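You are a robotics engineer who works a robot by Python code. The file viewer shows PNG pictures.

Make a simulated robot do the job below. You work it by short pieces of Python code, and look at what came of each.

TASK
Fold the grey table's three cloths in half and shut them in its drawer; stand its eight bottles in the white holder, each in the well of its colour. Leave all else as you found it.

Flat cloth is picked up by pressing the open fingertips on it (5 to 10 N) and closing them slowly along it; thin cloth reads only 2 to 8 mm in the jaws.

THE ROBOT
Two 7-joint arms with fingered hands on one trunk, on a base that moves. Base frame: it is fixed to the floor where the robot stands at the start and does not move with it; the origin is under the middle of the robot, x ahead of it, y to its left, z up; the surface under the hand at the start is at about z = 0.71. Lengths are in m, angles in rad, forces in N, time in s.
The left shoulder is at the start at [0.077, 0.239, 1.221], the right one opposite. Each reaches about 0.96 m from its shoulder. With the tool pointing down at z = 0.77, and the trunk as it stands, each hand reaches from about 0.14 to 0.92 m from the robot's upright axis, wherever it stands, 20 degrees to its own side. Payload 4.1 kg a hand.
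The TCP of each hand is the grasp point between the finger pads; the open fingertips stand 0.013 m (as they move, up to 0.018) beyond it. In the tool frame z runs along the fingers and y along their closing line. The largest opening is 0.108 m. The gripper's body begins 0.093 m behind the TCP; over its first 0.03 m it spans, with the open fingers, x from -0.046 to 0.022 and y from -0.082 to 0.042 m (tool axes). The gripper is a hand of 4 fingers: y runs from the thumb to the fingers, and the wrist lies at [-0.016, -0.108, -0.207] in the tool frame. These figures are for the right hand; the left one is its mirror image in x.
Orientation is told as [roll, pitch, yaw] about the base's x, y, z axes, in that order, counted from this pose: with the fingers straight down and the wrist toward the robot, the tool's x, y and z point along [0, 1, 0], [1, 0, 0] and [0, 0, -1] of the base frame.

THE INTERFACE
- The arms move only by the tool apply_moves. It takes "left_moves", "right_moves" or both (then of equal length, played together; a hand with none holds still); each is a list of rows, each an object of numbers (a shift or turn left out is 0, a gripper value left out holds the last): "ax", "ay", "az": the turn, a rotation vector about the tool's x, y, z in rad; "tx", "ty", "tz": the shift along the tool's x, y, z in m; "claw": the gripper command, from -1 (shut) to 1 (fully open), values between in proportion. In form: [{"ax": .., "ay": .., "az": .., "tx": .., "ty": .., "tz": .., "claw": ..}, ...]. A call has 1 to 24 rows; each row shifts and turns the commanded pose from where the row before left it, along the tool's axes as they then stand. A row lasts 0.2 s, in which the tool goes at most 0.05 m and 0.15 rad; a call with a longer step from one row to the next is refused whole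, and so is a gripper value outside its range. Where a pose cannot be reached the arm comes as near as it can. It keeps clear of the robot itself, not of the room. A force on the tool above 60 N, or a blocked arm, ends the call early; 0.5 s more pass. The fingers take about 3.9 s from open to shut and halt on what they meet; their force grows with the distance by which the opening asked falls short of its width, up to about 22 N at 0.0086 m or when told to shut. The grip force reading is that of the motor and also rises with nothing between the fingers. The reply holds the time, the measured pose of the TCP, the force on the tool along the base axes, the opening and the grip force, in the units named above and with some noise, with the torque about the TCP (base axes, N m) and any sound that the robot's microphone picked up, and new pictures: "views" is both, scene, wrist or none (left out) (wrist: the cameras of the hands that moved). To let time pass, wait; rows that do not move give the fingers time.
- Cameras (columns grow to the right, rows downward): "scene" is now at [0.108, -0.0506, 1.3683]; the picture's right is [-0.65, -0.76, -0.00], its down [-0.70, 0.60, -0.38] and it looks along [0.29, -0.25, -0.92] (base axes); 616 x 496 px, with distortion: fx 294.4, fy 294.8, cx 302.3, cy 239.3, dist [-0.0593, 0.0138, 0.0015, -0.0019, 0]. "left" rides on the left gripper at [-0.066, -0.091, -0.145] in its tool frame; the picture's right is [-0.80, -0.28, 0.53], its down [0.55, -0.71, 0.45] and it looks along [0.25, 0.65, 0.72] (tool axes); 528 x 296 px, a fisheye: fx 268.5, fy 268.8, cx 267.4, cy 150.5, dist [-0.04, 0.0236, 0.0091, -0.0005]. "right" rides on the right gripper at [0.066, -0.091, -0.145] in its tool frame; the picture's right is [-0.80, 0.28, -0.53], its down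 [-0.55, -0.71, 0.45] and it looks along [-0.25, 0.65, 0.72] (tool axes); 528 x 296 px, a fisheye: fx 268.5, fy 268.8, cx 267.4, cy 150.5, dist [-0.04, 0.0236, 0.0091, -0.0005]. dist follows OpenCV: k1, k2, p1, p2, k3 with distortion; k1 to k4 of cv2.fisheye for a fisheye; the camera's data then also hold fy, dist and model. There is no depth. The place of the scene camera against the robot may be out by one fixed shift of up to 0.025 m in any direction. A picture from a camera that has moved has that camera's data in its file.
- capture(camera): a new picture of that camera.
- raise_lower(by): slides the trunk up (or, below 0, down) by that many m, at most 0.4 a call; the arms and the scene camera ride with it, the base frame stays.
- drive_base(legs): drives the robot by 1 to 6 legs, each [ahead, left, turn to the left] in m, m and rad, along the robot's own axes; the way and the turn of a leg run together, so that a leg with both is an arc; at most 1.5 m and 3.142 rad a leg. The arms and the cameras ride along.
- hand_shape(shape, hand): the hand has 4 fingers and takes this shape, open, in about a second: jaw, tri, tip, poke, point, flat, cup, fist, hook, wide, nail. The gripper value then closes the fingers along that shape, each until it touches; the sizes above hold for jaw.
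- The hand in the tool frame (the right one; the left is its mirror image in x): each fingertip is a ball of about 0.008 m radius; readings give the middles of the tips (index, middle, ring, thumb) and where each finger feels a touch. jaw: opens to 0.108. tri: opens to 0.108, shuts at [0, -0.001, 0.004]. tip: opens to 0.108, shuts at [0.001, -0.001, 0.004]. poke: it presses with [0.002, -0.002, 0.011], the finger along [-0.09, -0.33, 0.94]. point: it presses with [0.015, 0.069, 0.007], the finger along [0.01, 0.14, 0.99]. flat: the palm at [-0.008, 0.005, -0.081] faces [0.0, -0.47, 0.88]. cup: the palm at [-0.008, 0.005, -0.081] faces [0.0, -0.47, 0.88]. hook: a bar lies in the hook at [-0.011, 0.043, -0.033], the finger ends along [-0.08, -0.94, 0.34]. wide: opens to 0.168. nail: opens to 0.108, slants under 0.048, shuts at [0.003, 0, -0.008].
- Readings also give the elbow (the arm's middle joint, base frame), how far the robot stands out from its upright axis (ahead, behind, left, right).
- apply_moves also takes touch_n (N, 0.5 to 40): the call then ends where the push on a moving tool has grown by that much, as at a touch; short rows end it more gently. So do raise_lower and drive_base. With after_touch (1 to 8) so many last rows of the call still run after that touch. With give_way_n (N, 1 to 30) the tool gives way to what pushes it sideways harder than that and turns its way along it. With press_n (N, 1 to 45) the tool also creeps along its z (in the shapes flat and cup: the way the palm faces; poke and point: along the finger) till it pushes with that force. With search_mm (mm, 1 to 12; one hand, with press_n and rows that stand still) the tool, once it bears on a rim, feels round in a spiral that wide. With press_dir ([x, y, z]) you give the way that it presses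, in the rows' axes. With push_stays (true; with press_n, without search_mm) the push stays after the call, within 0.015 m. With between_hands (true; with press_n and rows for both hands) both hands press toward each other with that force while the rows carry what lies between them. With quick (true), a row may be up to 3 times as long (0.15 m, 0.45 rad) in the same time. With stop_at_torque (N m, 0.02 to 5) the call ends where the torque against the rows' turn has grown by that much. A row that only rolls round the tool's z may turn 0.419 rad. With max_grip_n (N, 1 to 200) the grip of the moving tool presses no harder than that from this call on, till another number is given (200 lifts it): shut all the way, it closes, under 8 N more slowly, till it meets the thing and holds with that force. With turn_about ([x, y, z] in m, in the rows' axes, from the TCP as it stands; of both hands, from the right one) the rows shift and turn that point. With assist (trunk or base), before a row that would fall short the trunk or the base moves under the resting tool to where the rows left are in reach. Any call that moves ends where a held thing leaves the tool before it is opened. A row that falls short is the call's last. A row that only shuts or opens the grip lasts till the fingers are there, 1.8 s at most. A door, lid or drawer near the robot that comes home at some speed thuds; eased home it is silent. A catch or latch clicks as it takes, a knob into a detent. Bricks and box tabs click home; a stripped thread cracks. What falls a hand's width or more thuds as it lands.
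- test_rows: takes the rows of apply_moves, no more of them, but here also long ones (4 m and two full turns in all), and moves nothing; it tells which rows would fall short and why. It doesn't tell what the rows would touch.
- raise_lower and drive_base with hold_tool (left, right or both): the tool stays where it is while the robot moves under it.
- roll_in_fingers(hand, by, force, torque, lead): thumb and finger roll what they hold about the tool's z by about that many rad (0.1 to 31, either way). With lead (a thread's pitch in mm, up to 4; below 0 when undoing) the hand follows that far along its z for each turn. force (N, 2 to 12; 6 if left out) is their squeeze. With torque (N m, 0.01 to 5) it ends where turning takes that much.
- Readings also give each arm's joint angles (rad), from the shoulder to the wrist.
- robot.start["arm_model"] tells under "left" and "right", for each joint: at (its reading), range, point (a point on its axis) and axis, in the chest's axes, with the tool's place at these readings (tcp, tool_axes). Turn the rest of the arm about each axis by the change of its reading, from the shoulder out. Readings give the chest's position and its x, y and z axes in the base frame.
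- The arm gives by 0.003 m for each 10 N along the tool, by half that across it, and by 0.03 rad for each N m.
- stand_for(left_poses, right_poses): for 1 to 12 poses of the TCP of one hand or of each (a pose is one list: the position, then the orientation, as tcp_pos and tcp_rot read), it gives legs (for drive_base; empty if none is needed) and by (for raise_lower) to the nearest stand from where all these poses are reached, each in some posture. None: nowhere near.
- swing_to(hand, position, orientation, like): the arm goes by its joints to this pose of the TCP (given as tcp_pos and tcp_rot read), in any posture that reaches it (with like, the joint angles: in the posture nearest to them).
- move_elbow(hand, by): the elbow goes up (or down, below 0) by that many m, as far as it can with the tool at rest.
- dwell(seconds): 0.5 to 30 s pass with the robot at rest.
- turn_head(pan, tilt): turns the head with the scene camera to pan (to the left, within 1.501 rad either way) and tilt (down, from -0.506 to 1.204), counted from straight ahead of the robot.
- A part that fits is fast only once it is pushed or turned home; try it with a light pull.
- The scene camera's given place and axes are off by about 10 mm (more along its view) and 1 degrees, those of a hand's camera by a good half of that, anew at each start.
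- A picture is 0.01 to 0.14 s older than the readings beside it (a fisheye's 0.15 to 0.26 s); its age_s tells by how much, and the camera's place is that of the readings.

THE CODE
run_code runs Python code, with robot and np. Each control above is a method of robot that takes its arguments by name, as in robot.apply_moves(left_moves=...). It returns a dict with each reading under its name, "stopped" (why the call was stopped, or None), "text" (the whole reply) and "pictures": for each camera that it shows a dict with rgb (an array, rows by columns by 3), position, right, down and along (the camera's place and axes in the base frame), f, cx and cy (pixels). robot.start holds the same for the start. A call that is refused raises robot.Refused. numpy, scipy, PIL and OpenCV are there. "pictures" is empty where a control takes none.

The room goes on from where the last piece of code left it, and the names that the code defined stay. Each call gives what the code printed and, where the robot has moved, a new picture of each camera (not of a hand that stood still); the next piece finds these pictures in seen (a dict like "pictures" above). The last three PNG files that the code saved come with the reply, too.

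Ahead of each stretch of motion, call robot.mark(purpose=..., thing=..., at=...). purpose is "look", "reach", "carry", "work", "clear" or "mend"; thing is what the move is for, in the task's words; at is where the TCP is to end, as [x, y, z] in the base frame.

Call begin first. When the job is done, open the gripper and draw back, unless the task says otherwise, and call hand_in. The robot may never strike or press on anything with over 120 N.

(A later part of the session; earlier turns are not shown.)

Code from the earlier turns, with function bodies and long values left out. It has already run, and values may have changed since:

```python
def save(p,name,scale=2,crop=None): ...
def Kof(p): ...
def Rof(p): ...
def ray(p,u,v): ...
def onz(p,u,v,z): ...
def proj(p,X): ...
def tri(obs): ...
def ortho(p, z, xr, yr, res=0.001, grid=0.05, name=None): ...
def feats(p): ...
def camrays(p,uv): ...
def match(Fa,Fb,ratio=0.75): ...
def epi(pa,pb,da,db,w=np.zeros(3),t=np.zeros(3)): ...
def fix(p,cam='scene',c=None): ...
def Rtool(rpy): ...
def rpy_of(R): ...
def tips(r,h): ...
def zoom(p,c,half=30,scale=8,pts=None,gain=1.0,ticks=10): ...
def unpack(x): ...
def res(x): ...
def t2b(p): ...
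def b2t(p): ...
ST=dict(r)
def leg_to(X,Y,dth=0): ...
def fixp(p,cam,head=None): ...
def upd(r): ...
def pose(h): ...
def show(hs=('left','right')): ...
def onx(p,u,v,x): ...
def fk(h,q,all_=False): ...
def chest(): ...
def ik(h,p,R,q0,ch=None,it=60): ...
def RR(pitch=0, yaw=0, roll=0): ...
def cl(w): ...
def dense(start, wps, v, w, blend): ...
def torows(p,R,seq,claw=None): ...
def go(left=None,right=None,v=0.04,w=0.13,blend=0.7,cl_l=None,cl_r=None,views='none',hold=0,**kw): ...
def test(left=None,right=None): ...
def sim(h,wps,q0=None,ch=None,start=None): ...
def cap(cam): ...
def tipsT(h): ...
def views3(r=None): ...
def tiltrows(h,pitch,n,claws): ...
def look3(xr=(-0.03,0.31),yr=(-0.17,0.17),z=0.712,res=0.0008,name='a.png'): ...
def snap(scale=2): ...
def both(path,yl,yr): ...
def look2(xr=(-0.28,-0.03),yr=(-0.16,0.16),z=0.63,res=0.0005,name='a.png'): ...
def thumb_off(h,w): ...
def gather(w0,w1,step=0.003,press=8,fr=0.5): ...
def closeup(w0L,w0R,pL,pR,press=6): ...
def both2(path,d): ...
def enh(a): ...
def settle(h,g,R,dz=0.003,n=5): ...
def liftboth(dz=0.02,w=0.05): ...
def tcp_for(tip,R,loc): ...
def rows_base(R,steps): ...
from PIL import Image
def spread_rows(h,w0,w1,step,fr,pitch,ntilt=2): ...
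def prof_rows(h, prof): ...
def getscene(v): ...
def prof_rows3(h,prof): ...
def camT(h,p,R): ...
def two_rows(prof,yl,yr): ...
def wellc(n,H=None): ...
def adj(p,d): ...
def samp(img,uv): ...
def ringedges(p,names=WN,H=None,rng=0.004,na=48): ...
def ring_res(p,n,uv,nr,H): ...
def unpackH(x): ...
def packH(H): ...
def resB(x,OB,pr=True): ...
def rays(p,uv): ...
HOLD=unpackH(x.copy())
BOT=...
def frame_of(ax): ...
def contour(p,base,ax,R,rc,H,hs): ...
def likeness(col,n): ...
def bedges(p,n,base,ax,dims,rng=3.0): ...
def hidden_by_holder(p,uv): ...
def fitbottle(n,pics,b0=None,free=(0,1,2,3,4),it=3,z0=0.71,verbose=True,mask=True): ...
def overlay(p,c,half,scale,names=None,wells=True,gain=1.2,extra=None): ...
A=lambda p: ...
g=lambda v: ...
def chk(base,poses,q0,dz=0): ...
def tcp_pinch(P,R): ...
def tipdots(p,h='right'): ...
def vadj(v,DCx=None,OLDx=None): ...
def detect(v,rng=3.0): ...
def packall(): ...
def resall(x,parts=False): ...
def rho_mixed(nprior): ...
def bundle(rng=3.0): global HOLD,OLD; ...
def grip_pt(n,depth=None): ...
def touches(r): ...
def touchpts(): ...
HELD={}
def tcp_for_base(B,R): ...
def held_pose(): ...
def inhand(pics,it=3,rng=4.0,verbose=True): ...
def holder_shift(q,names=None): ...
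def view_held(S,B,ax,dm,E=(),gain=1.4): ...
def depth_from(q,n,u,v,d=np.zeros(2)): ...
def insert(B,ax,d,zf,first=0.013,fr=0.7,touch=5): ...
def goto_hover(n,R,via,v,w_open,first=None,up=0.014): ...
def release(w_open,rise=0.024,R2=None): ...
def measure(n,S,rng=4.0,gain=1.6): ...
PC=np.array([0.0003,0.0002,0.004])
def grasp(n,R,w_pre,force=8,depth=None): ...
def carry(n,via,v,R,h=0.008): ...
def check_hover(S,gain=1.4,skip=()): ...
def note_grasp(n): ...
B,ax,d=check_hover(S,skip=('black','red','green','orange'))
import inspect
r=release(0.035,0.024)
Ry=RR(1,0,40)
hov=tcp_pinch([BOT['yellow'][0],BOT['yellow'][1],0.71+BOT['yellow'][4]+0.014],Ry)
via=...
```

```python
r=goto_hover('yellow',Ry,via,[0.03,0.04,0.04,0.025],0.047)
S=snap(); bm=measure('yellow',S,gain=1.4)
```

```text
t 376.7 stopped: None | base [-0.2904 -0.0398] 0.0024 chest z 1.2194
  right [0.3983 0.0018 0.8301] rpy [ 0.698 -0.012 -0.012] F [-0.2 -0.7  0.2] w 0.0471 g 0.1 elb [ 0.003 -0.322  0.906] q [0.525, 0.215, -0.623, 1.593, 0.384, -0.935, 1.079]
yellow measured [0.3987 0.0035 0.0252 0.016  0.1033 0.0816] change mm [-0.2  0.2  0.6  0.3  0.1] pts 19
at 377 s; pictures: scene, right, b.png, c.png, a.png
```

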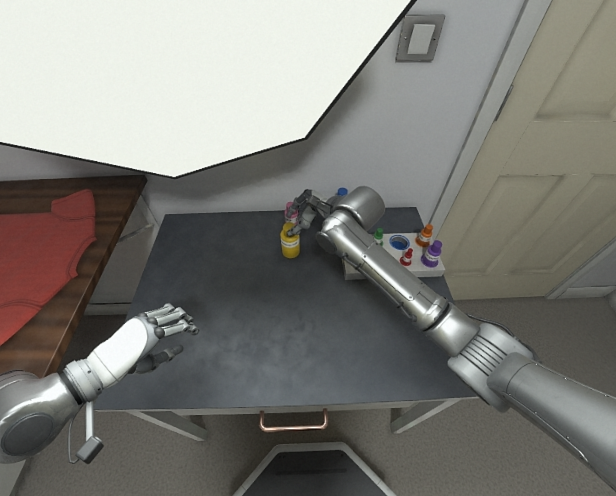

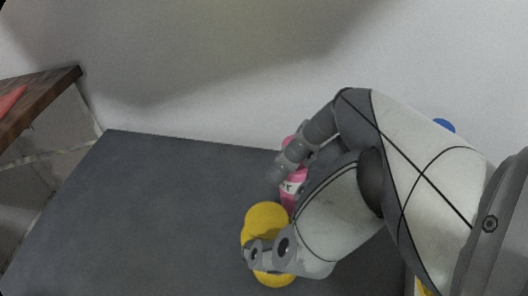

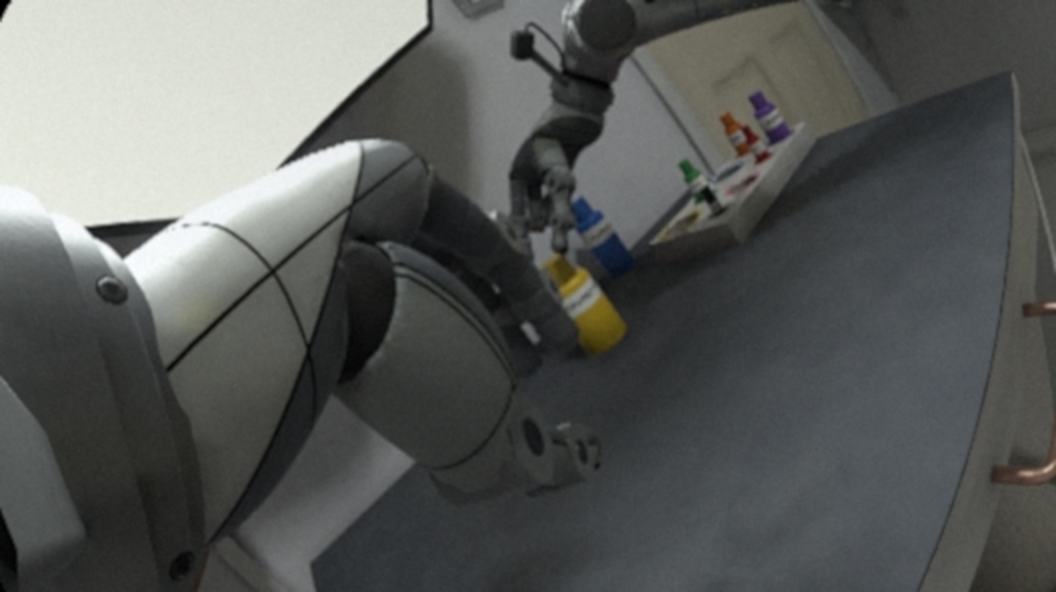

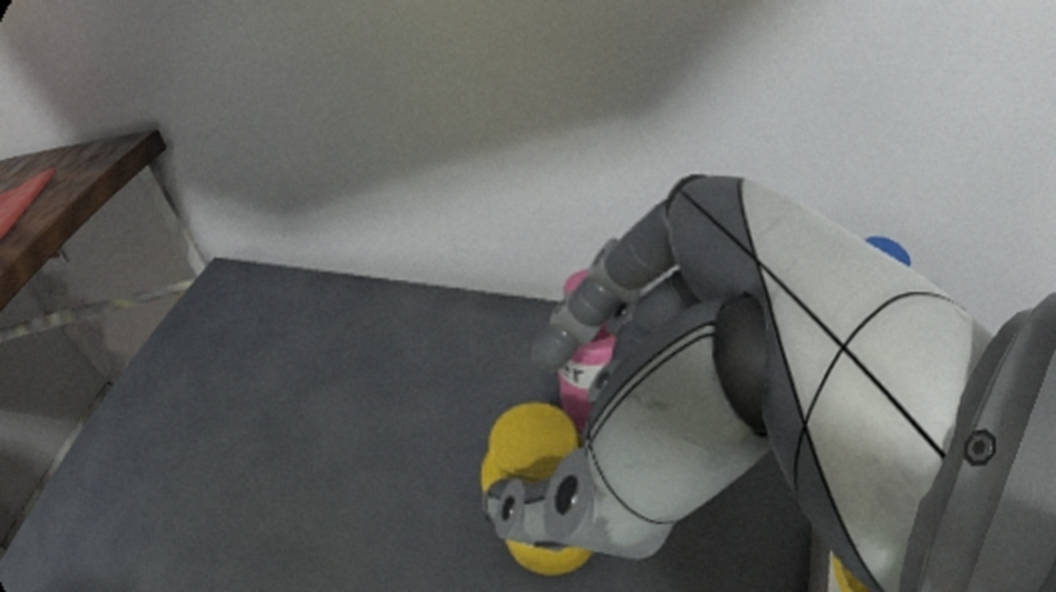

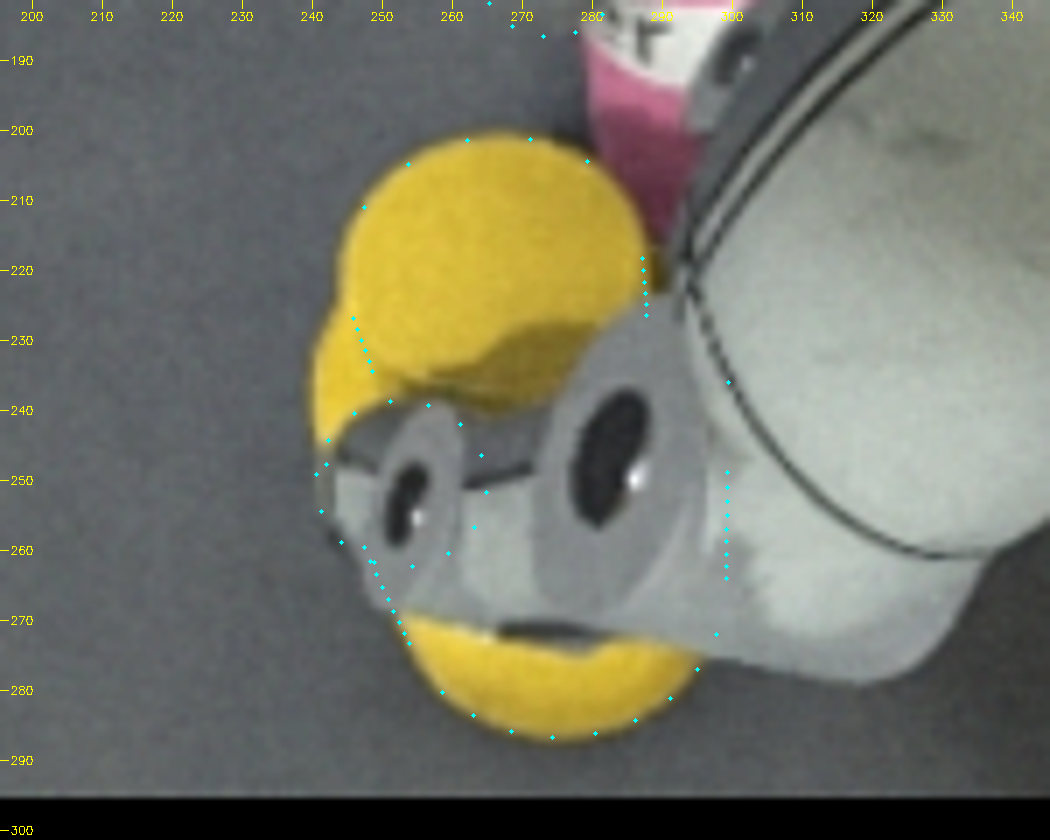

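```python
BOT['yellow']=bm
print(ST['right_fingertips'])
PC_old=PC.copy(); PC=np.array([-0.0009,-0.0006,0.0033])
r=grasp('yellow',Ry,0.040,14)
```

```text
[[0.0, 0.0304, 0.004], [-0.0101, -0.0045, -0.0507], [-0.0269, -0.0079, -0.0598], [-0.0034, -0.0316, 0.0036]]
err [ 0.     -0.0003  0.0002] F [-0.2 -0.3  1.5]
t 379.7 stopped: None | base [-0.2904 -0.0398] 0.0014 chest z 1.2194
  right [0.3993 0.0016 0.8067] rpy [ 0.698 -0.012 -0.012] F [-0.  -0.3  1.2] w 0.0284 g 13.6 elb [-0.002 -0.318  0.902] q [0.511, 0.202, -0.63, 1.541, 0.379, -0.88, 1.058]
  > right_touch: [[-0.0002, 0.0147, 0.0032], -, -, [-0.0015, -0.017, 0.0025]]
grip point [0.3982 0.0028 0.804 ] offset from axis [-0.0005 -0.0006]
at 380 s; pictures: scene, right
```

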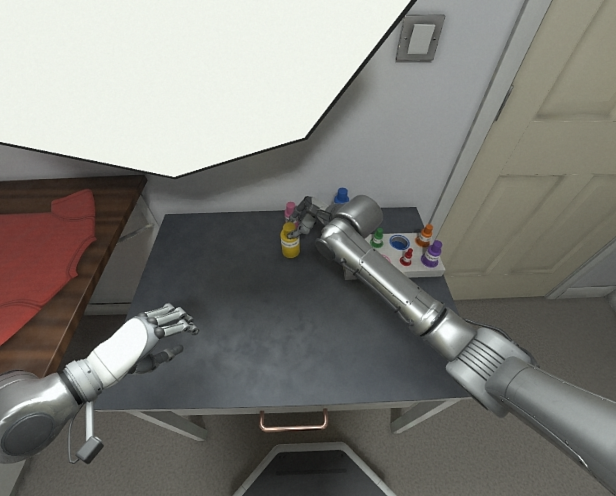

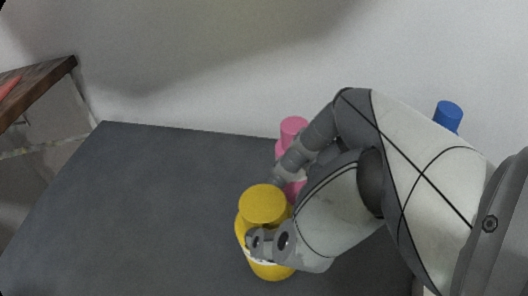

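```python
r=carry('yellow',[((0.3987,0.0,0.728),Ry),((0.398,-0.06,0.756),Ry),((0.396,-0.160,0.757),Ry)],[0.018,0.03,0.035,0.014],Ry)
S=snap()
```

```text
t 382.4 stopped: None | base [-0.2904 -0.0398] 0.0014 chest z 1.2196
  right [ 0.3968 -0.1745  0.844 ] rpy [ 0.698 -0.012 -0.012] F [0.2 0.3 0.5] w 0.0282 g 13.6 elb [-0.027 -0.45   0.932] q [0.436, 0.548, -0.483, 1.747, 0.74, -0.909, 0.901]
  > right_touch: [[-0.0008, 0.0146, 0.004], -, -, [-0.0012, -0.0168, 0.0035]]
at 382 s; pictures: scene, right, b.png, c.png
```

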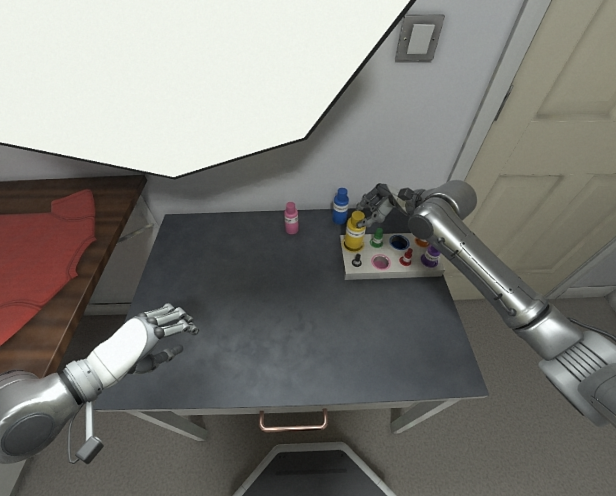

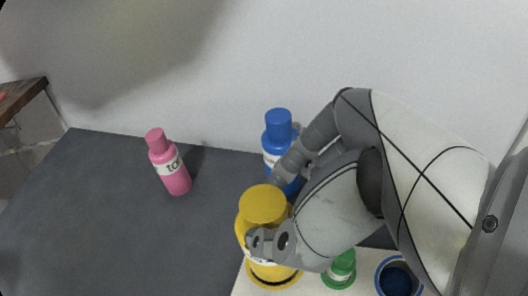

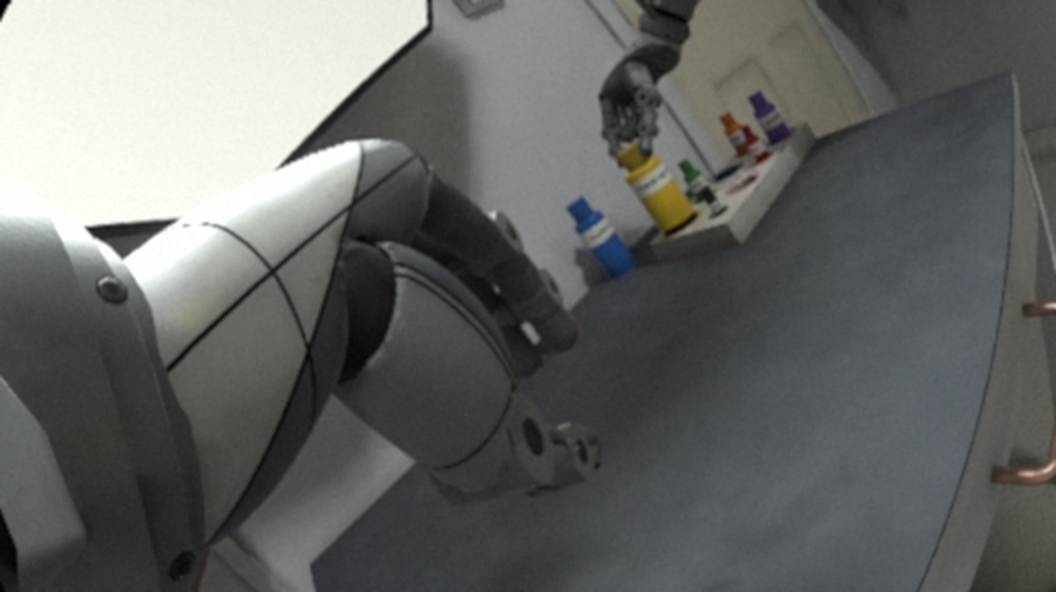

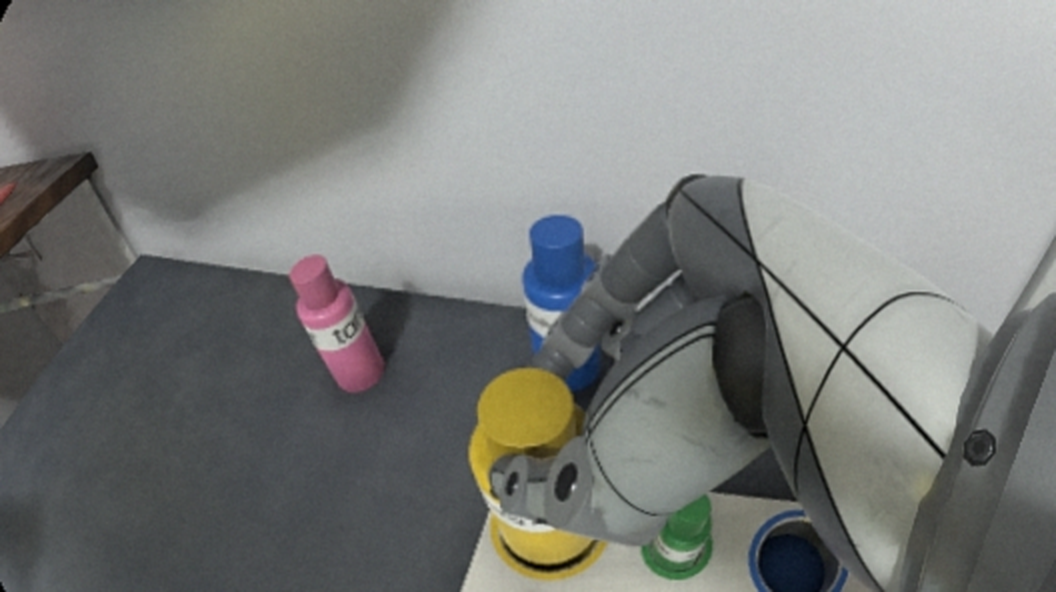

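```python
B,ax,d=check_hover(S,skip=('red','black','green','orange','purple'))
S_yh=S
q=A(S['right'])
W=wellc('yellow')
print(HOLD)
ex=list(contour(q,B,ax,*BOT['yellow'][2:6])[0])
Image.fromarray(overlay(q,proj(q,W)[0],(55,35),10,names=['yellow'],extra=ex,gain=1.3)).save('b.png')
for n_ in ('pink','blue'):
    b_=measure(n_,S,gain=1.3)
    import shutil
    if n_=='pink': shutil.copy('a.png','c.png'); bp=b_
    else: bb=b_
view_held(S,B,ax,BOT['yellow'][2:6])
```

```text
in hand: base [ 0.3956 -0.1716  0.7473] shift [-0.6  1.1  1.   0.6  0.1] tilt deg [ 0.7 -0.7] pts [19] med 0.35
holder shift right [0.3 0. ] {'yellow': 17}
to well [ 0.0005 -0.0015]
{'c': array([ 0.3632, -0.2716]), 'a': np.float64(0.002184058191024294), 'px': np.float64(0.06568148556217719), 'py': np.float64(0.06562532824340159), 'z': np.float64(0.739643585132584), 'R': {'yellow': np.float64(0.03113490482622981), 'green': np.float64(0.017968882841826576), 'blue': np.float64(0.027976930374755217), 'orange': np.float64(0.020345222857164072), 'black': np.float64(0.012905800928291009), 'pink': np.float64(0.02517244531626658), 'red': np.float64(0.015464927032211327), 'purple': np.float64(0.022930636991523146)}}
pink measured [ 0.4824 -0.0011  0.0194  0.0128  0.1018  0.0804] change mm [-1.   0.1 -0.   0.8  0. ] pts 42
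blue measured [ 0.5207 -0.1496  0.0219  0.0138  0.1162  0.0918] change mm [0.8 0.3 0.9 0.3 0.1] pts 28
at 382 s; pictures: b.png, c.png, a.png
```

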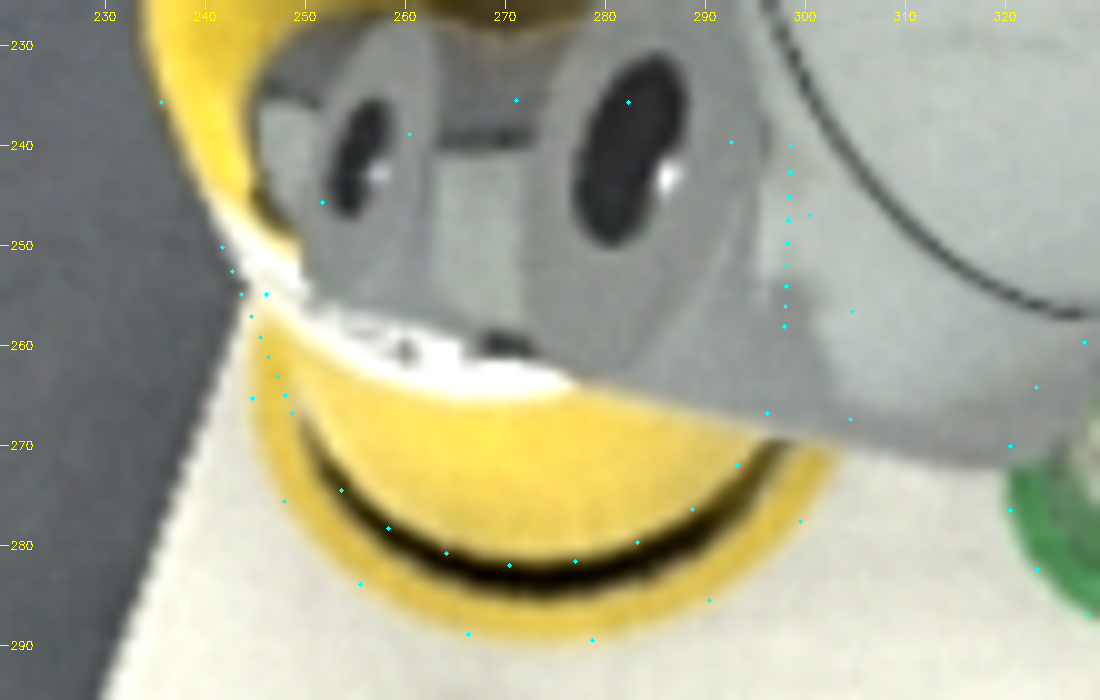

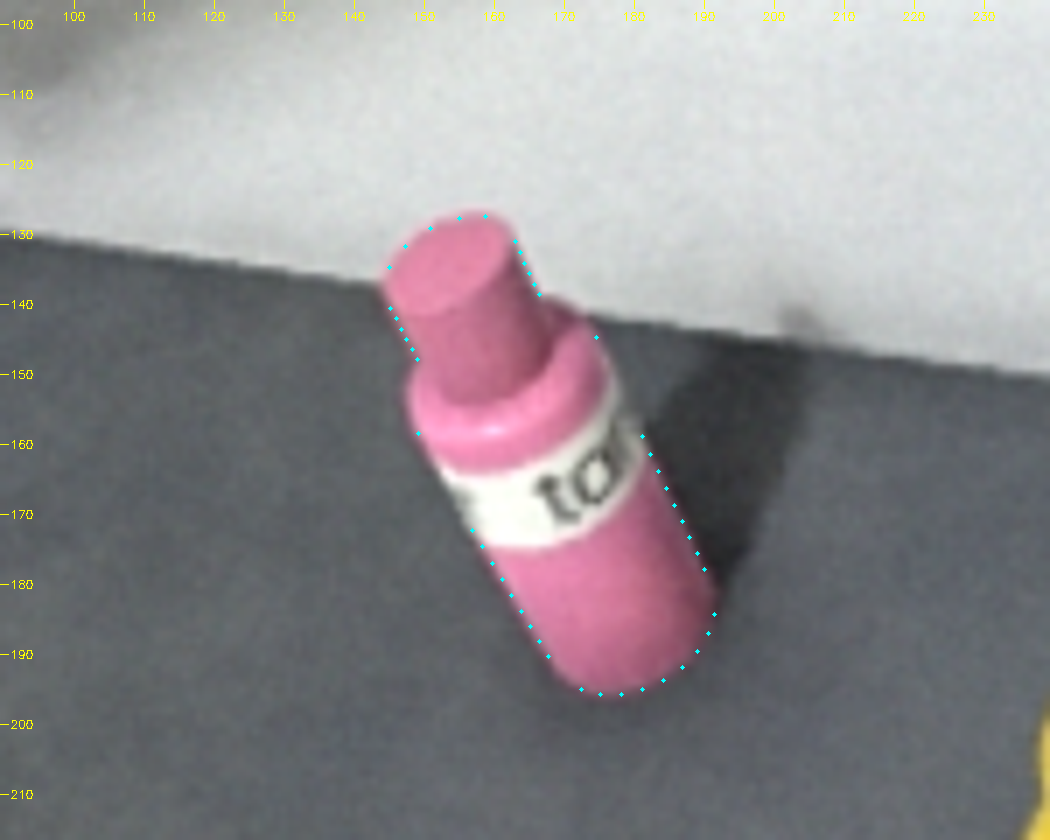

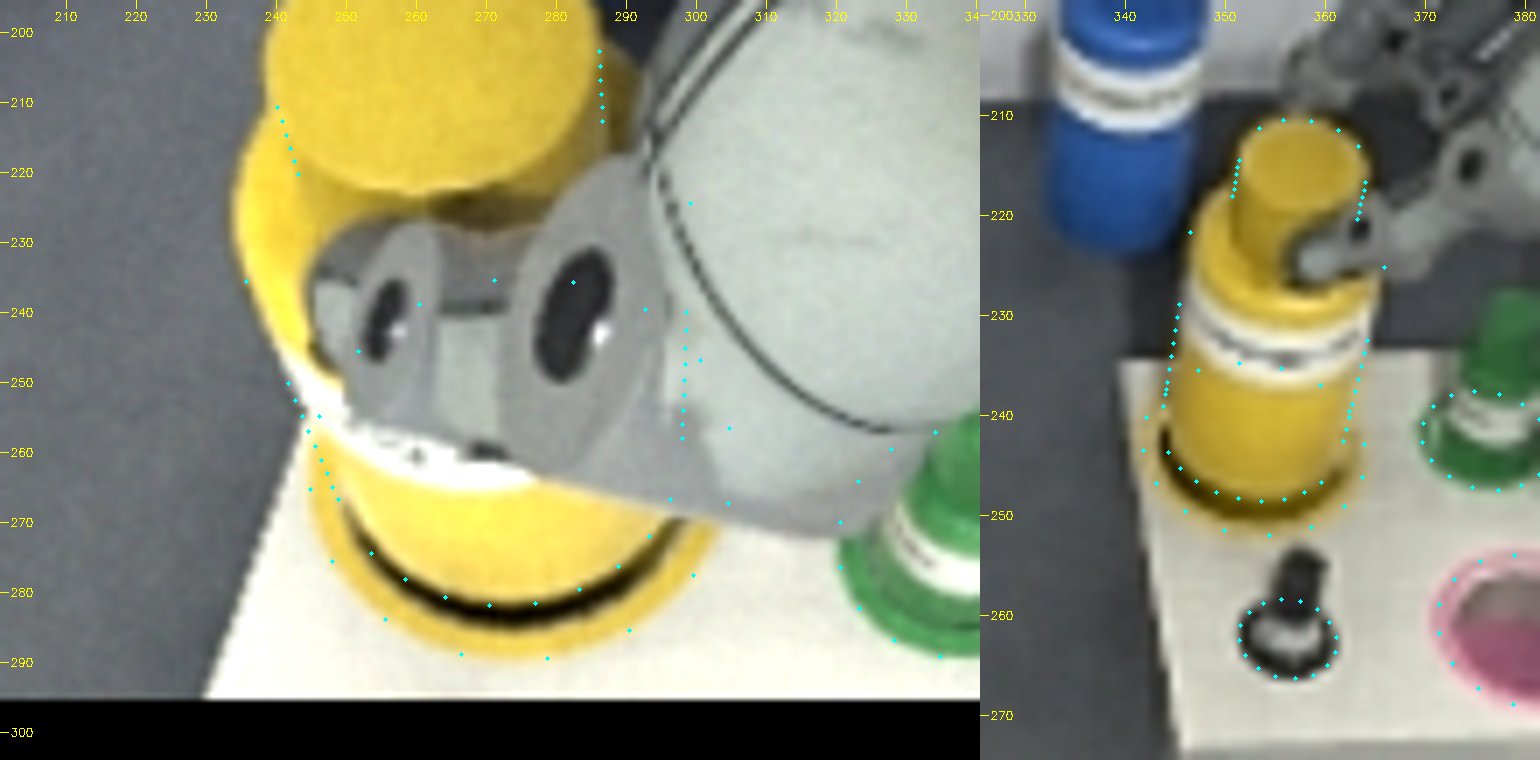

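```python
B2=B+np.array([0.0002,-0.0007,0]); ax2=np.array([0.008,-0.004,1.0])
r=insert(B2,ax2,d,0.717,fr=0.6)
```

```text
t 385.2 stopped: stopped in row 10 (right hand): the force on the tool changed by as much as was asked; the commanded pose now lies on the row's line, as far along as the tool got | base [-0.2904 -0.0398] 0.0024 chest z 1.2196
  right [ 0.3975 -0.1756  0.814 ] rpy [ 0.698 -0.012 -0.012] F [-0.6 -0.3  1. ] w 0.0287 g 13.9 elb [-0.033 -0.445  0.925] q [0.419, 0.529, -0.497, 1.686, 0.742, -0.848, 0.855]
  > right_touch: [[-0.0003, 0.0146, 0.0045], -, -, [-0.0018, -0.0169, 0.0037]]
  > stopped in row 10 (right hand): the force on the tool changed by as much as was asked; the commanded pose now lies on the row's line, as far along as the tool got
foot z 0.7173
at 385 s; pictures: scene, right
```

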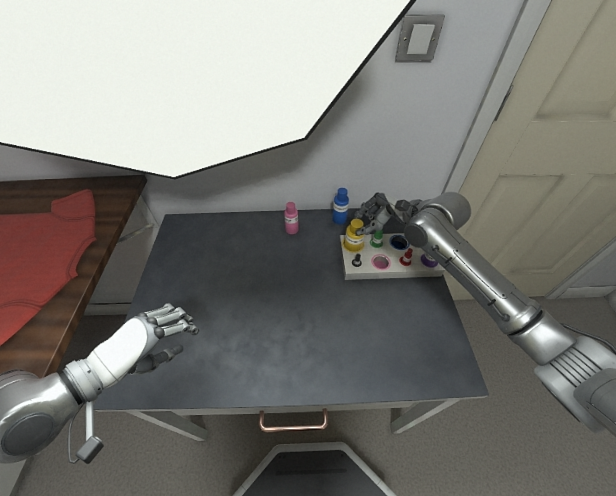

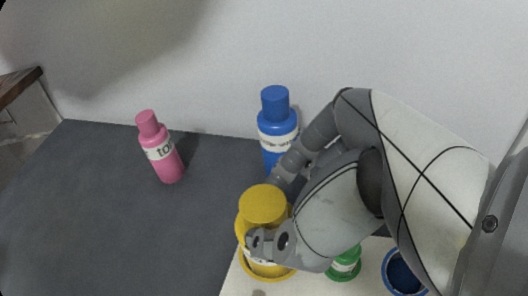

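```python
BOT['pink']=bp; BOT['blue']=bb
r=release(0.046,0.024); show(['right'])
hov=tcp_pinch([BOT['pink'][0],BOT['pink'][1],0.71+BOT['pink'][4]+0.014],Ry)
via=[(np.array([0.403,-0.155,0.848]),Ry),(np.array([0.474,-0.025,0.840]),Ry)]
rt=test(right=via+[(hov,Ry)])
if 'every row is in reach' in rt['text'] and not r['stopped']:
    r=goto_hover('pink',Ry,via,[0.025,0.04,0.022],0.041)
    S=snap(); bm=measure('pink',S,gain=1.4)
```

```text
t 387.9 stopped: None | base [-0.2904 -0.0398] 0.0014 chest z 1.2196
  right [ 0.3968 -0.1755  0.8375] rpy [ 0.698 -0.012 -0.013] F [-0.1 -0.1 -1.1] w 0.0469 g 0.1 elb [-0.03  -0.449  0.93 ] q [0.431, 0.545, -0.483, 1.735, 0.74, -0.897, 0.888]
every row is in reach
right fingertips at the last pose, as now bent (base frame): [[0.704, -0.346, 0.827], [0.657, -0.375, 0.863], [0.647, -0.393, 0.858], [0.644, -0.33, 0.825]]
t 390.4 stopped: None | base [-0.2904 -0.0398] 0.0024 chest z 1.2198
  right [ 0.4826 -0.0016  0.8292] rpy [ 0.696 -0.019 -0.01 ] F [-0.4 -1.7  0. ] w 0.0385 g 0.0 elb [ 0.065 -0.305  0.955] q [0.728, 0.211, -0.632, 1.264, 0.557, -0.778, 0.99]
pink measured [ 0.4826 -0.0008  0.0195  0.0131  0.1018  0.0804] change mm [0.3 0.3 0.  0.3 0. ] pts 20
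at 390 s; pictures: scene, right, b.png, c.png, a.png
```

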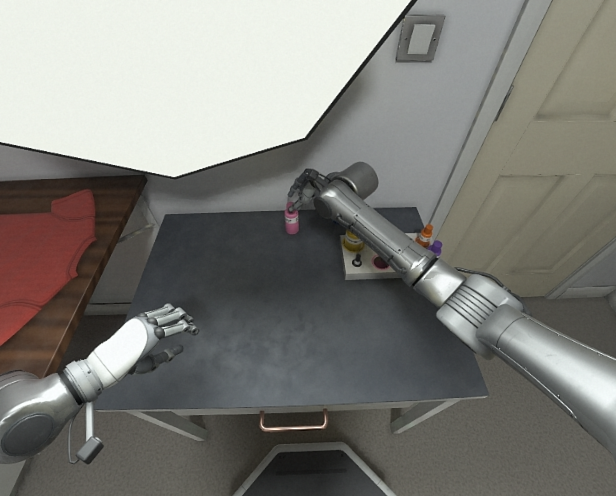

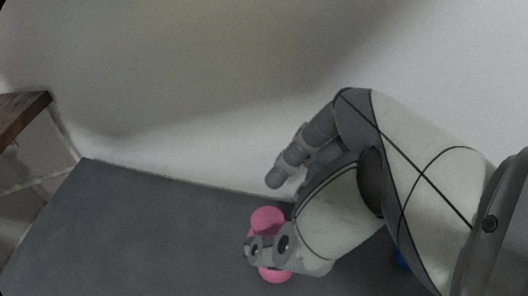

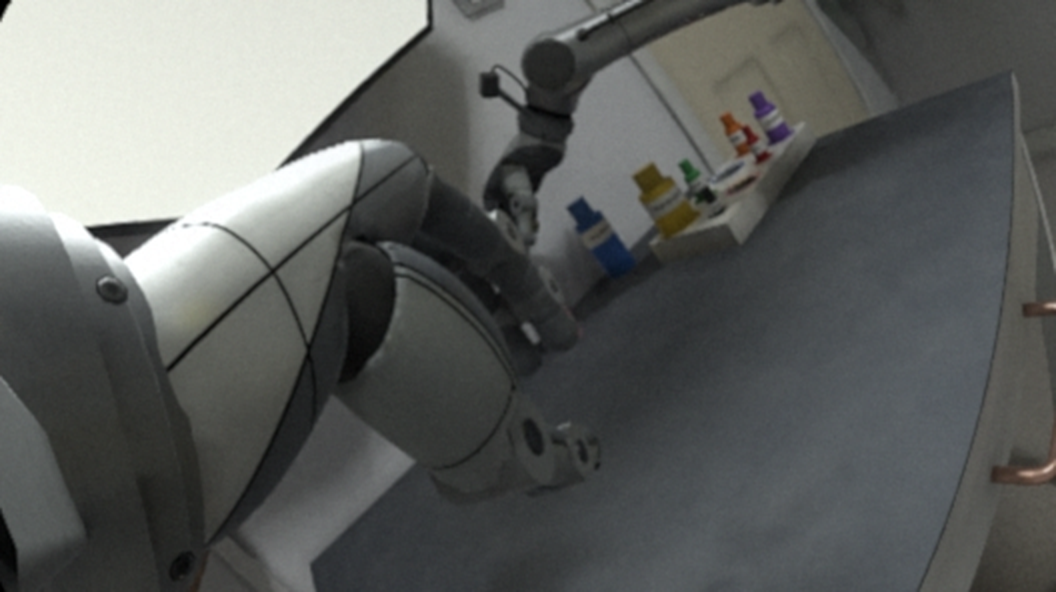

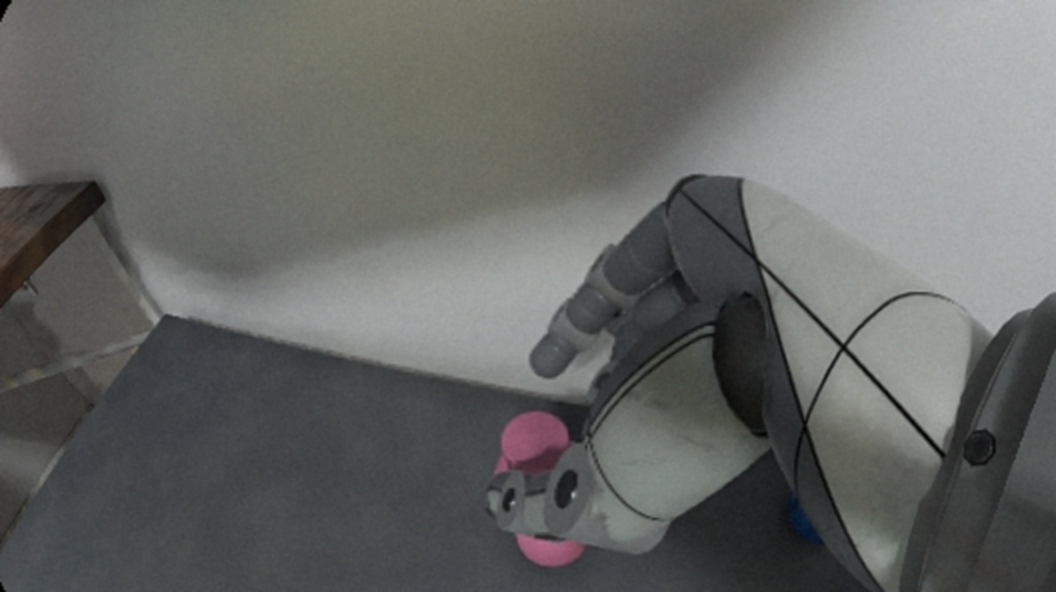

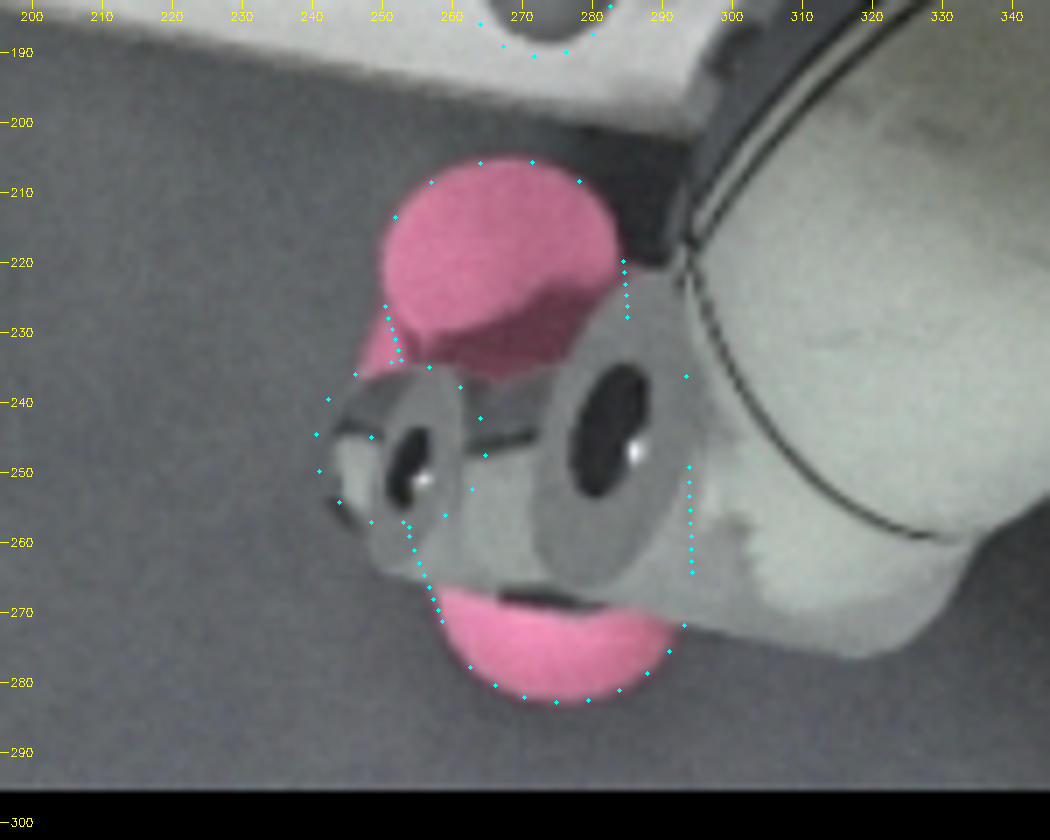

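```python
BOT['pink']=bm
PC=np.array([-0.0007,-0.0008,0.0033])
r=grasp('pink',Ry,0.034,12)
```

```text
err [-0.0006 -0.0004 -0.0004] F [-1.3 -0.8  2. ]
t 392.9 stopped: None | base [-0.2904 -0.0398] 0.0014 chest z 1.2198
  right [ 0.4829 -0.0028  0.8047] rpy [ 0.7  -0.01 -0.01] F [-1.1 -0.5  1.7] w 0.0211 g 11.1 elb [ 0.062 -0.3    0.952] q [0.721, 0.197, -0.639, 1.203, 0.574, -0.726, 0.956]
  > right_touch: [[0.0013, 0.0128, 0.0037], -, -, [-0.0002, -0.0121, 0.0036]]
grip point [ 0.4833 -0.      0.8023] offset from axis [0.0007 0.0008]
at 393 s; pictures: scene, right
```

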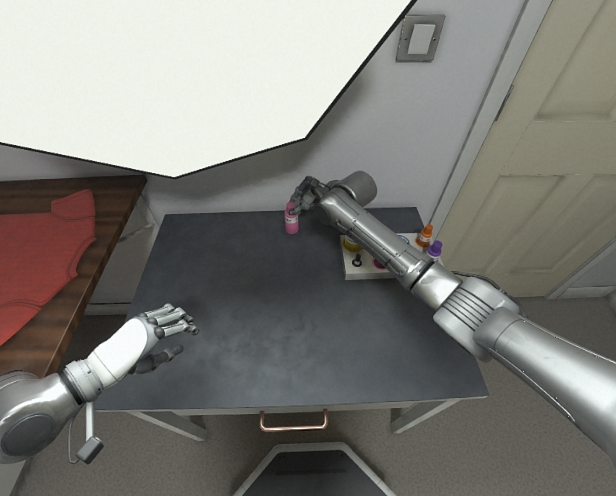

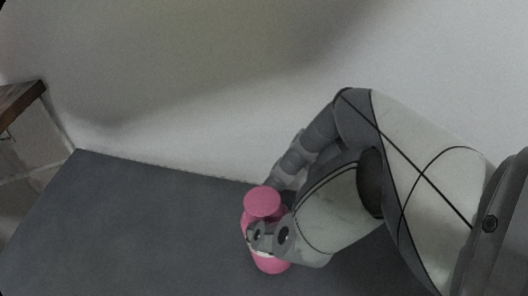

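```python
via=[((0.480,-0.001,0.726),Ry),((0.41,-0.035,0.748),Ry),((0.340,-0.105,0.785),Ry),((0.326,-0.165,0.788),Ry),((0.3295,-0.230,0.785),Ry)]
rt=test(right=[(tcp_for_base(b_,R_),R_) for b_,R_ in via]+[(tcp_for_base(wellc('pink')+[0,0,-0.023],Ry),Ry)])
if 'every row is in reach' in rt['text']:
    r=carry('pink',via,[0.016,0.035,0.04,0.035,0.028,0.015],Ry)
    S=snap(); B,ax,d=check_hover(S,skip=('red','black','green','orange','purple'))
```

```text
every row is in reach
right fingertips at the last pose, as now bent (base frame): [[0.476, -0.524, 0.809], [0.441, -0.562, 0.848], [0.431, -0.579, 0.843], [0.441, -0.516, 0.808]]
t 396.6 stopped: None | base [-0.2904 -0.0398] 0.0014 chest z 1.2198
  right [ 0.3304 -0.2411  0.8419] rpy [ 0.702 -0.012 -0.01 ] F [-0.2 -0.3 -0.2] w 0.0195 g 11.9 elb [-0.098 -0.512  0.94 ] q [0.253, 0.71, -0.414, 1.939, 0.829, -0.876, 0.876]
  > right_touch: [[0.0006, 0.0129, 0.0042], -, -, [-0.0008, -0.0123, 0.0044]]
in hand: base [ 0.3316 -0.2362  0.7472] shift [ 1.3  2.7  0.1 -0.1 -0.1] tilt deg [-0.4 -1.4] pts [20] med 0.32
holder shift right [-0.7 -0.7] {'pink': 14}
to well [-0.0019 -0.0034]
at 397 s; pictures: scene, right, b.png, c.png, a.png
```

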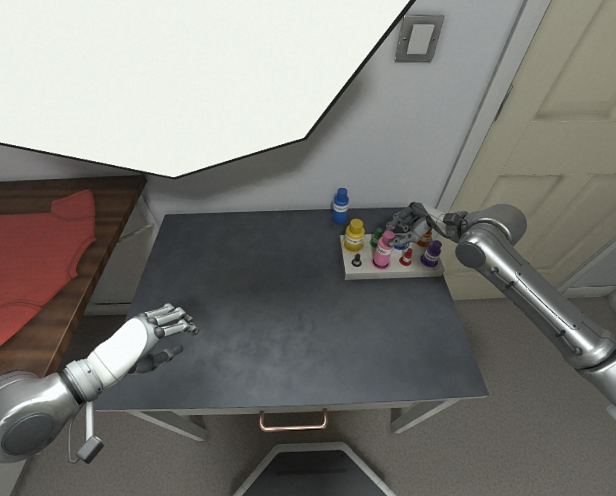

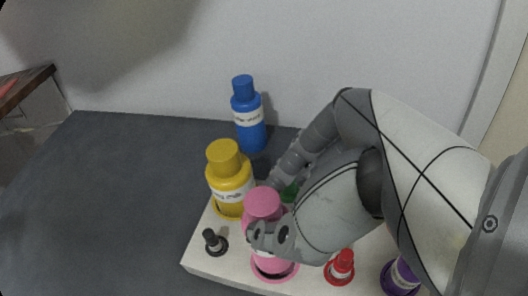

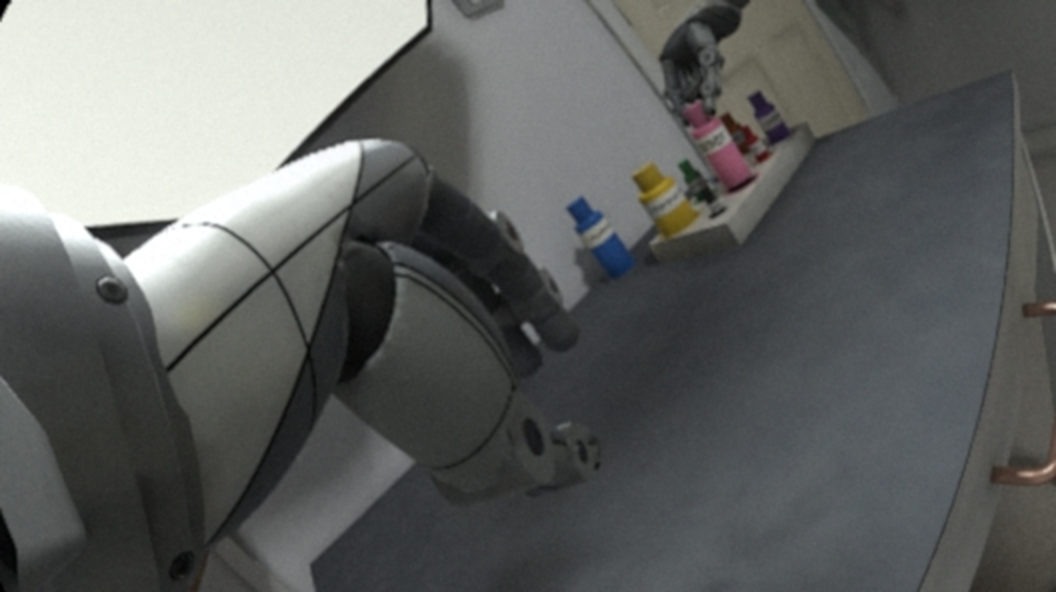

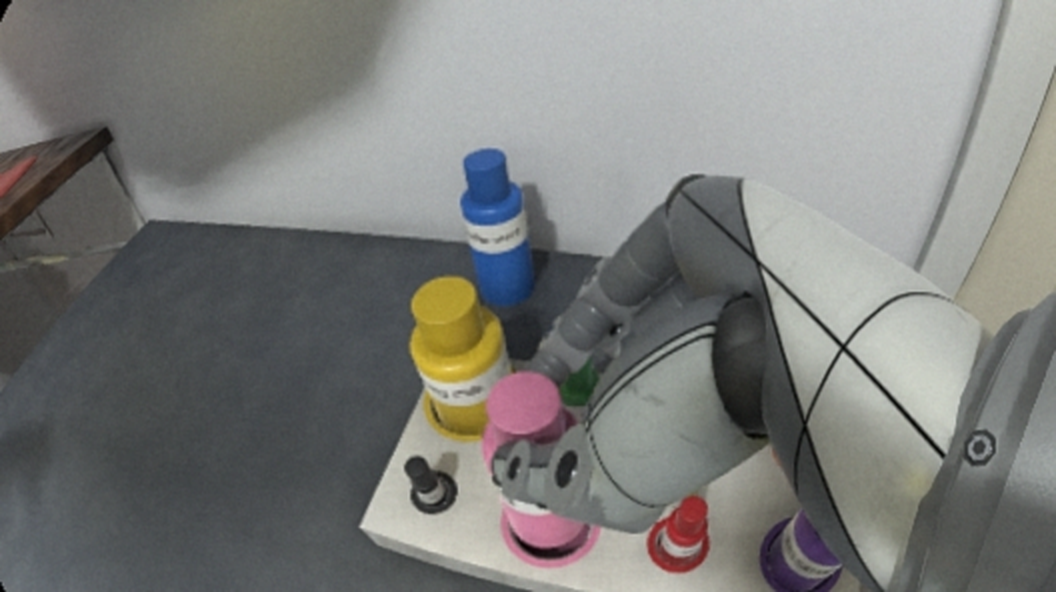

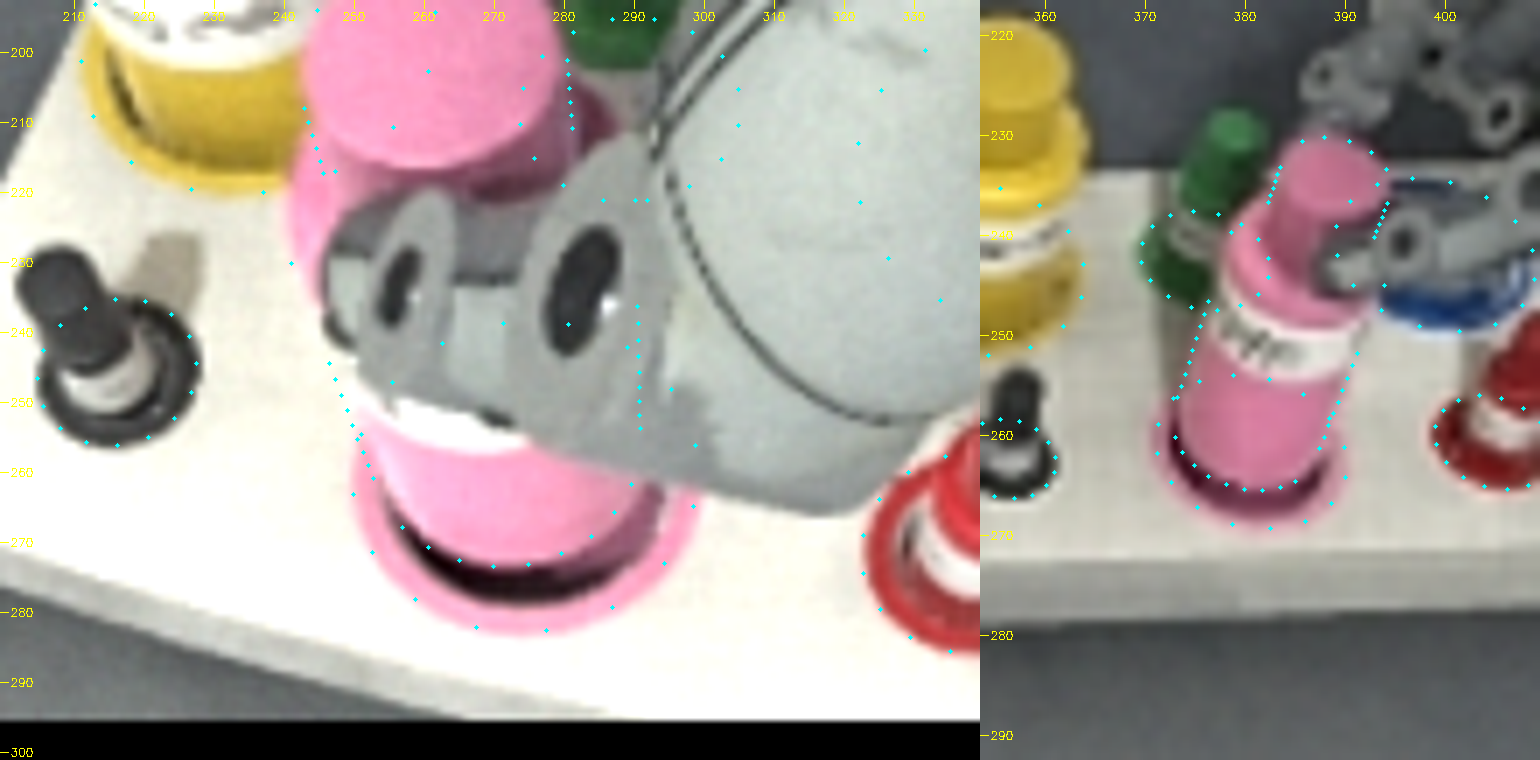

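```python
B2=B+np.array([-0.0001,-0.0006,0]); ax2=np.array([-0.006,-0.018,1.0])
r=insert(B2,ax2,np.array([-0.0005,-0.0005]),0.717,fr=0.6)
```

```text
t 399.4 stopped: stopped in row 10 (right hand): the force on the tool changed by as much as was asked; the commanded pose now lies on the row's line, as far along as the tool got | base [-0.2904 -0.0398] 0.0014 chest z 1.2198
  right [ 0.3292 -0.2431  0.8125] rpy [ 0.702 -0.01  -0.01 ] F [-0.5 -1.   1.2] w 0.0196 g 11.9 elb [-0.104 -0.506  0.932] q [0.234, 0.689, -0.433, 1.883, 0.827, -0.822, 0.827]
  > right_touch: [[0.0011, 0.0127, 0.0045], -, -, [0.0006, -0.0121, 0.0039]]
  > stopped in row 10 (right hand): the force on the tool changed by as much as was asked; the commanded pose now lies on the row's line, as far along as the tool got
foot z 0.7178
at 399 s; pictures: scene, right
```

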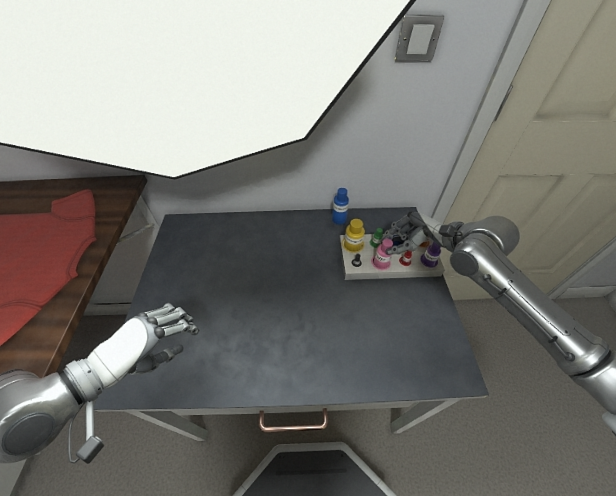

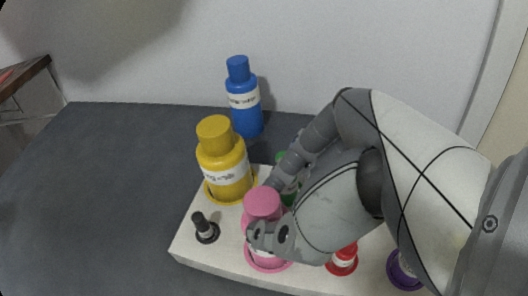

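```python
r=release(0.040,0.024); show(['right'])
Rb=RR(1.2,0,15)
hov=tcp_pinch([BOT['blue'][0],BOT['blue'][1],0.71+BOT['blue'][4]+0.014],Rb)
via=[(np.array([0.342,-0.240,0.852]),RR(1,0,38)),(np.array([0.43,-0.20,0.862]),RR(1.2,0,24)),(np.array([0.508,-0.157,0.855]),Rb)]
rt=test(right=via+[(hov,Rb)])
if 'every row is in reach' in rt['text'] and not r['stopped']:
    r=goto_hover('blue',Rb,via,[0.025,0.04,0.04,0.018],0.040)
    S=snap(); bm=measure('blue',S,gain=1.6)
```

```text
t 402.0 stopped: None | base [-0.2904 -0.0398] 0.0014 chest z 1.2198
  right [ 0.3285 -0.2423  0.8356] rpy [ 0.702 -0.012 -0.01 ] F [-0.7 -0.9 -0.4] w 0.0376 g 0.0 elb [-0.102 -0.512  0.938] q [0.243, 0.707, -0.415, 1.932, 0.827, -0.864, 0.866]
every row is in reach
right fingertips at the last pose, as now bent (base frame): [[0.695, -0.499, 0.84], [0.656, -0.511, 0.891], [0.646, -0.529, 0.895], [0.641, -0.485, 0.84]]
t 404.3 stopped: None | base [-0.2904 -0.0398] 0.0024 chest z 1.2198
  right [ 0.5225 -0.1496  0.8441] rpy [ 0.258 -0.023 -0.005] F [-0.4 -1.4  0.5] w 0.0375 g 0.0 elb [ 0.098 -0.361  1.006] q [0.845, 0.396, -0.691, 1.241, 0.538, -1.023, 0.843]
blue measured [ 0.5201 -0.1494  0.022   0.0141  0.1162  0.0918] change mm [-0.6  0.2  0.1  0.3 -0. ] pts 27
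at 404 s; pictures: scene, right, b.png, c.png, a.png
```

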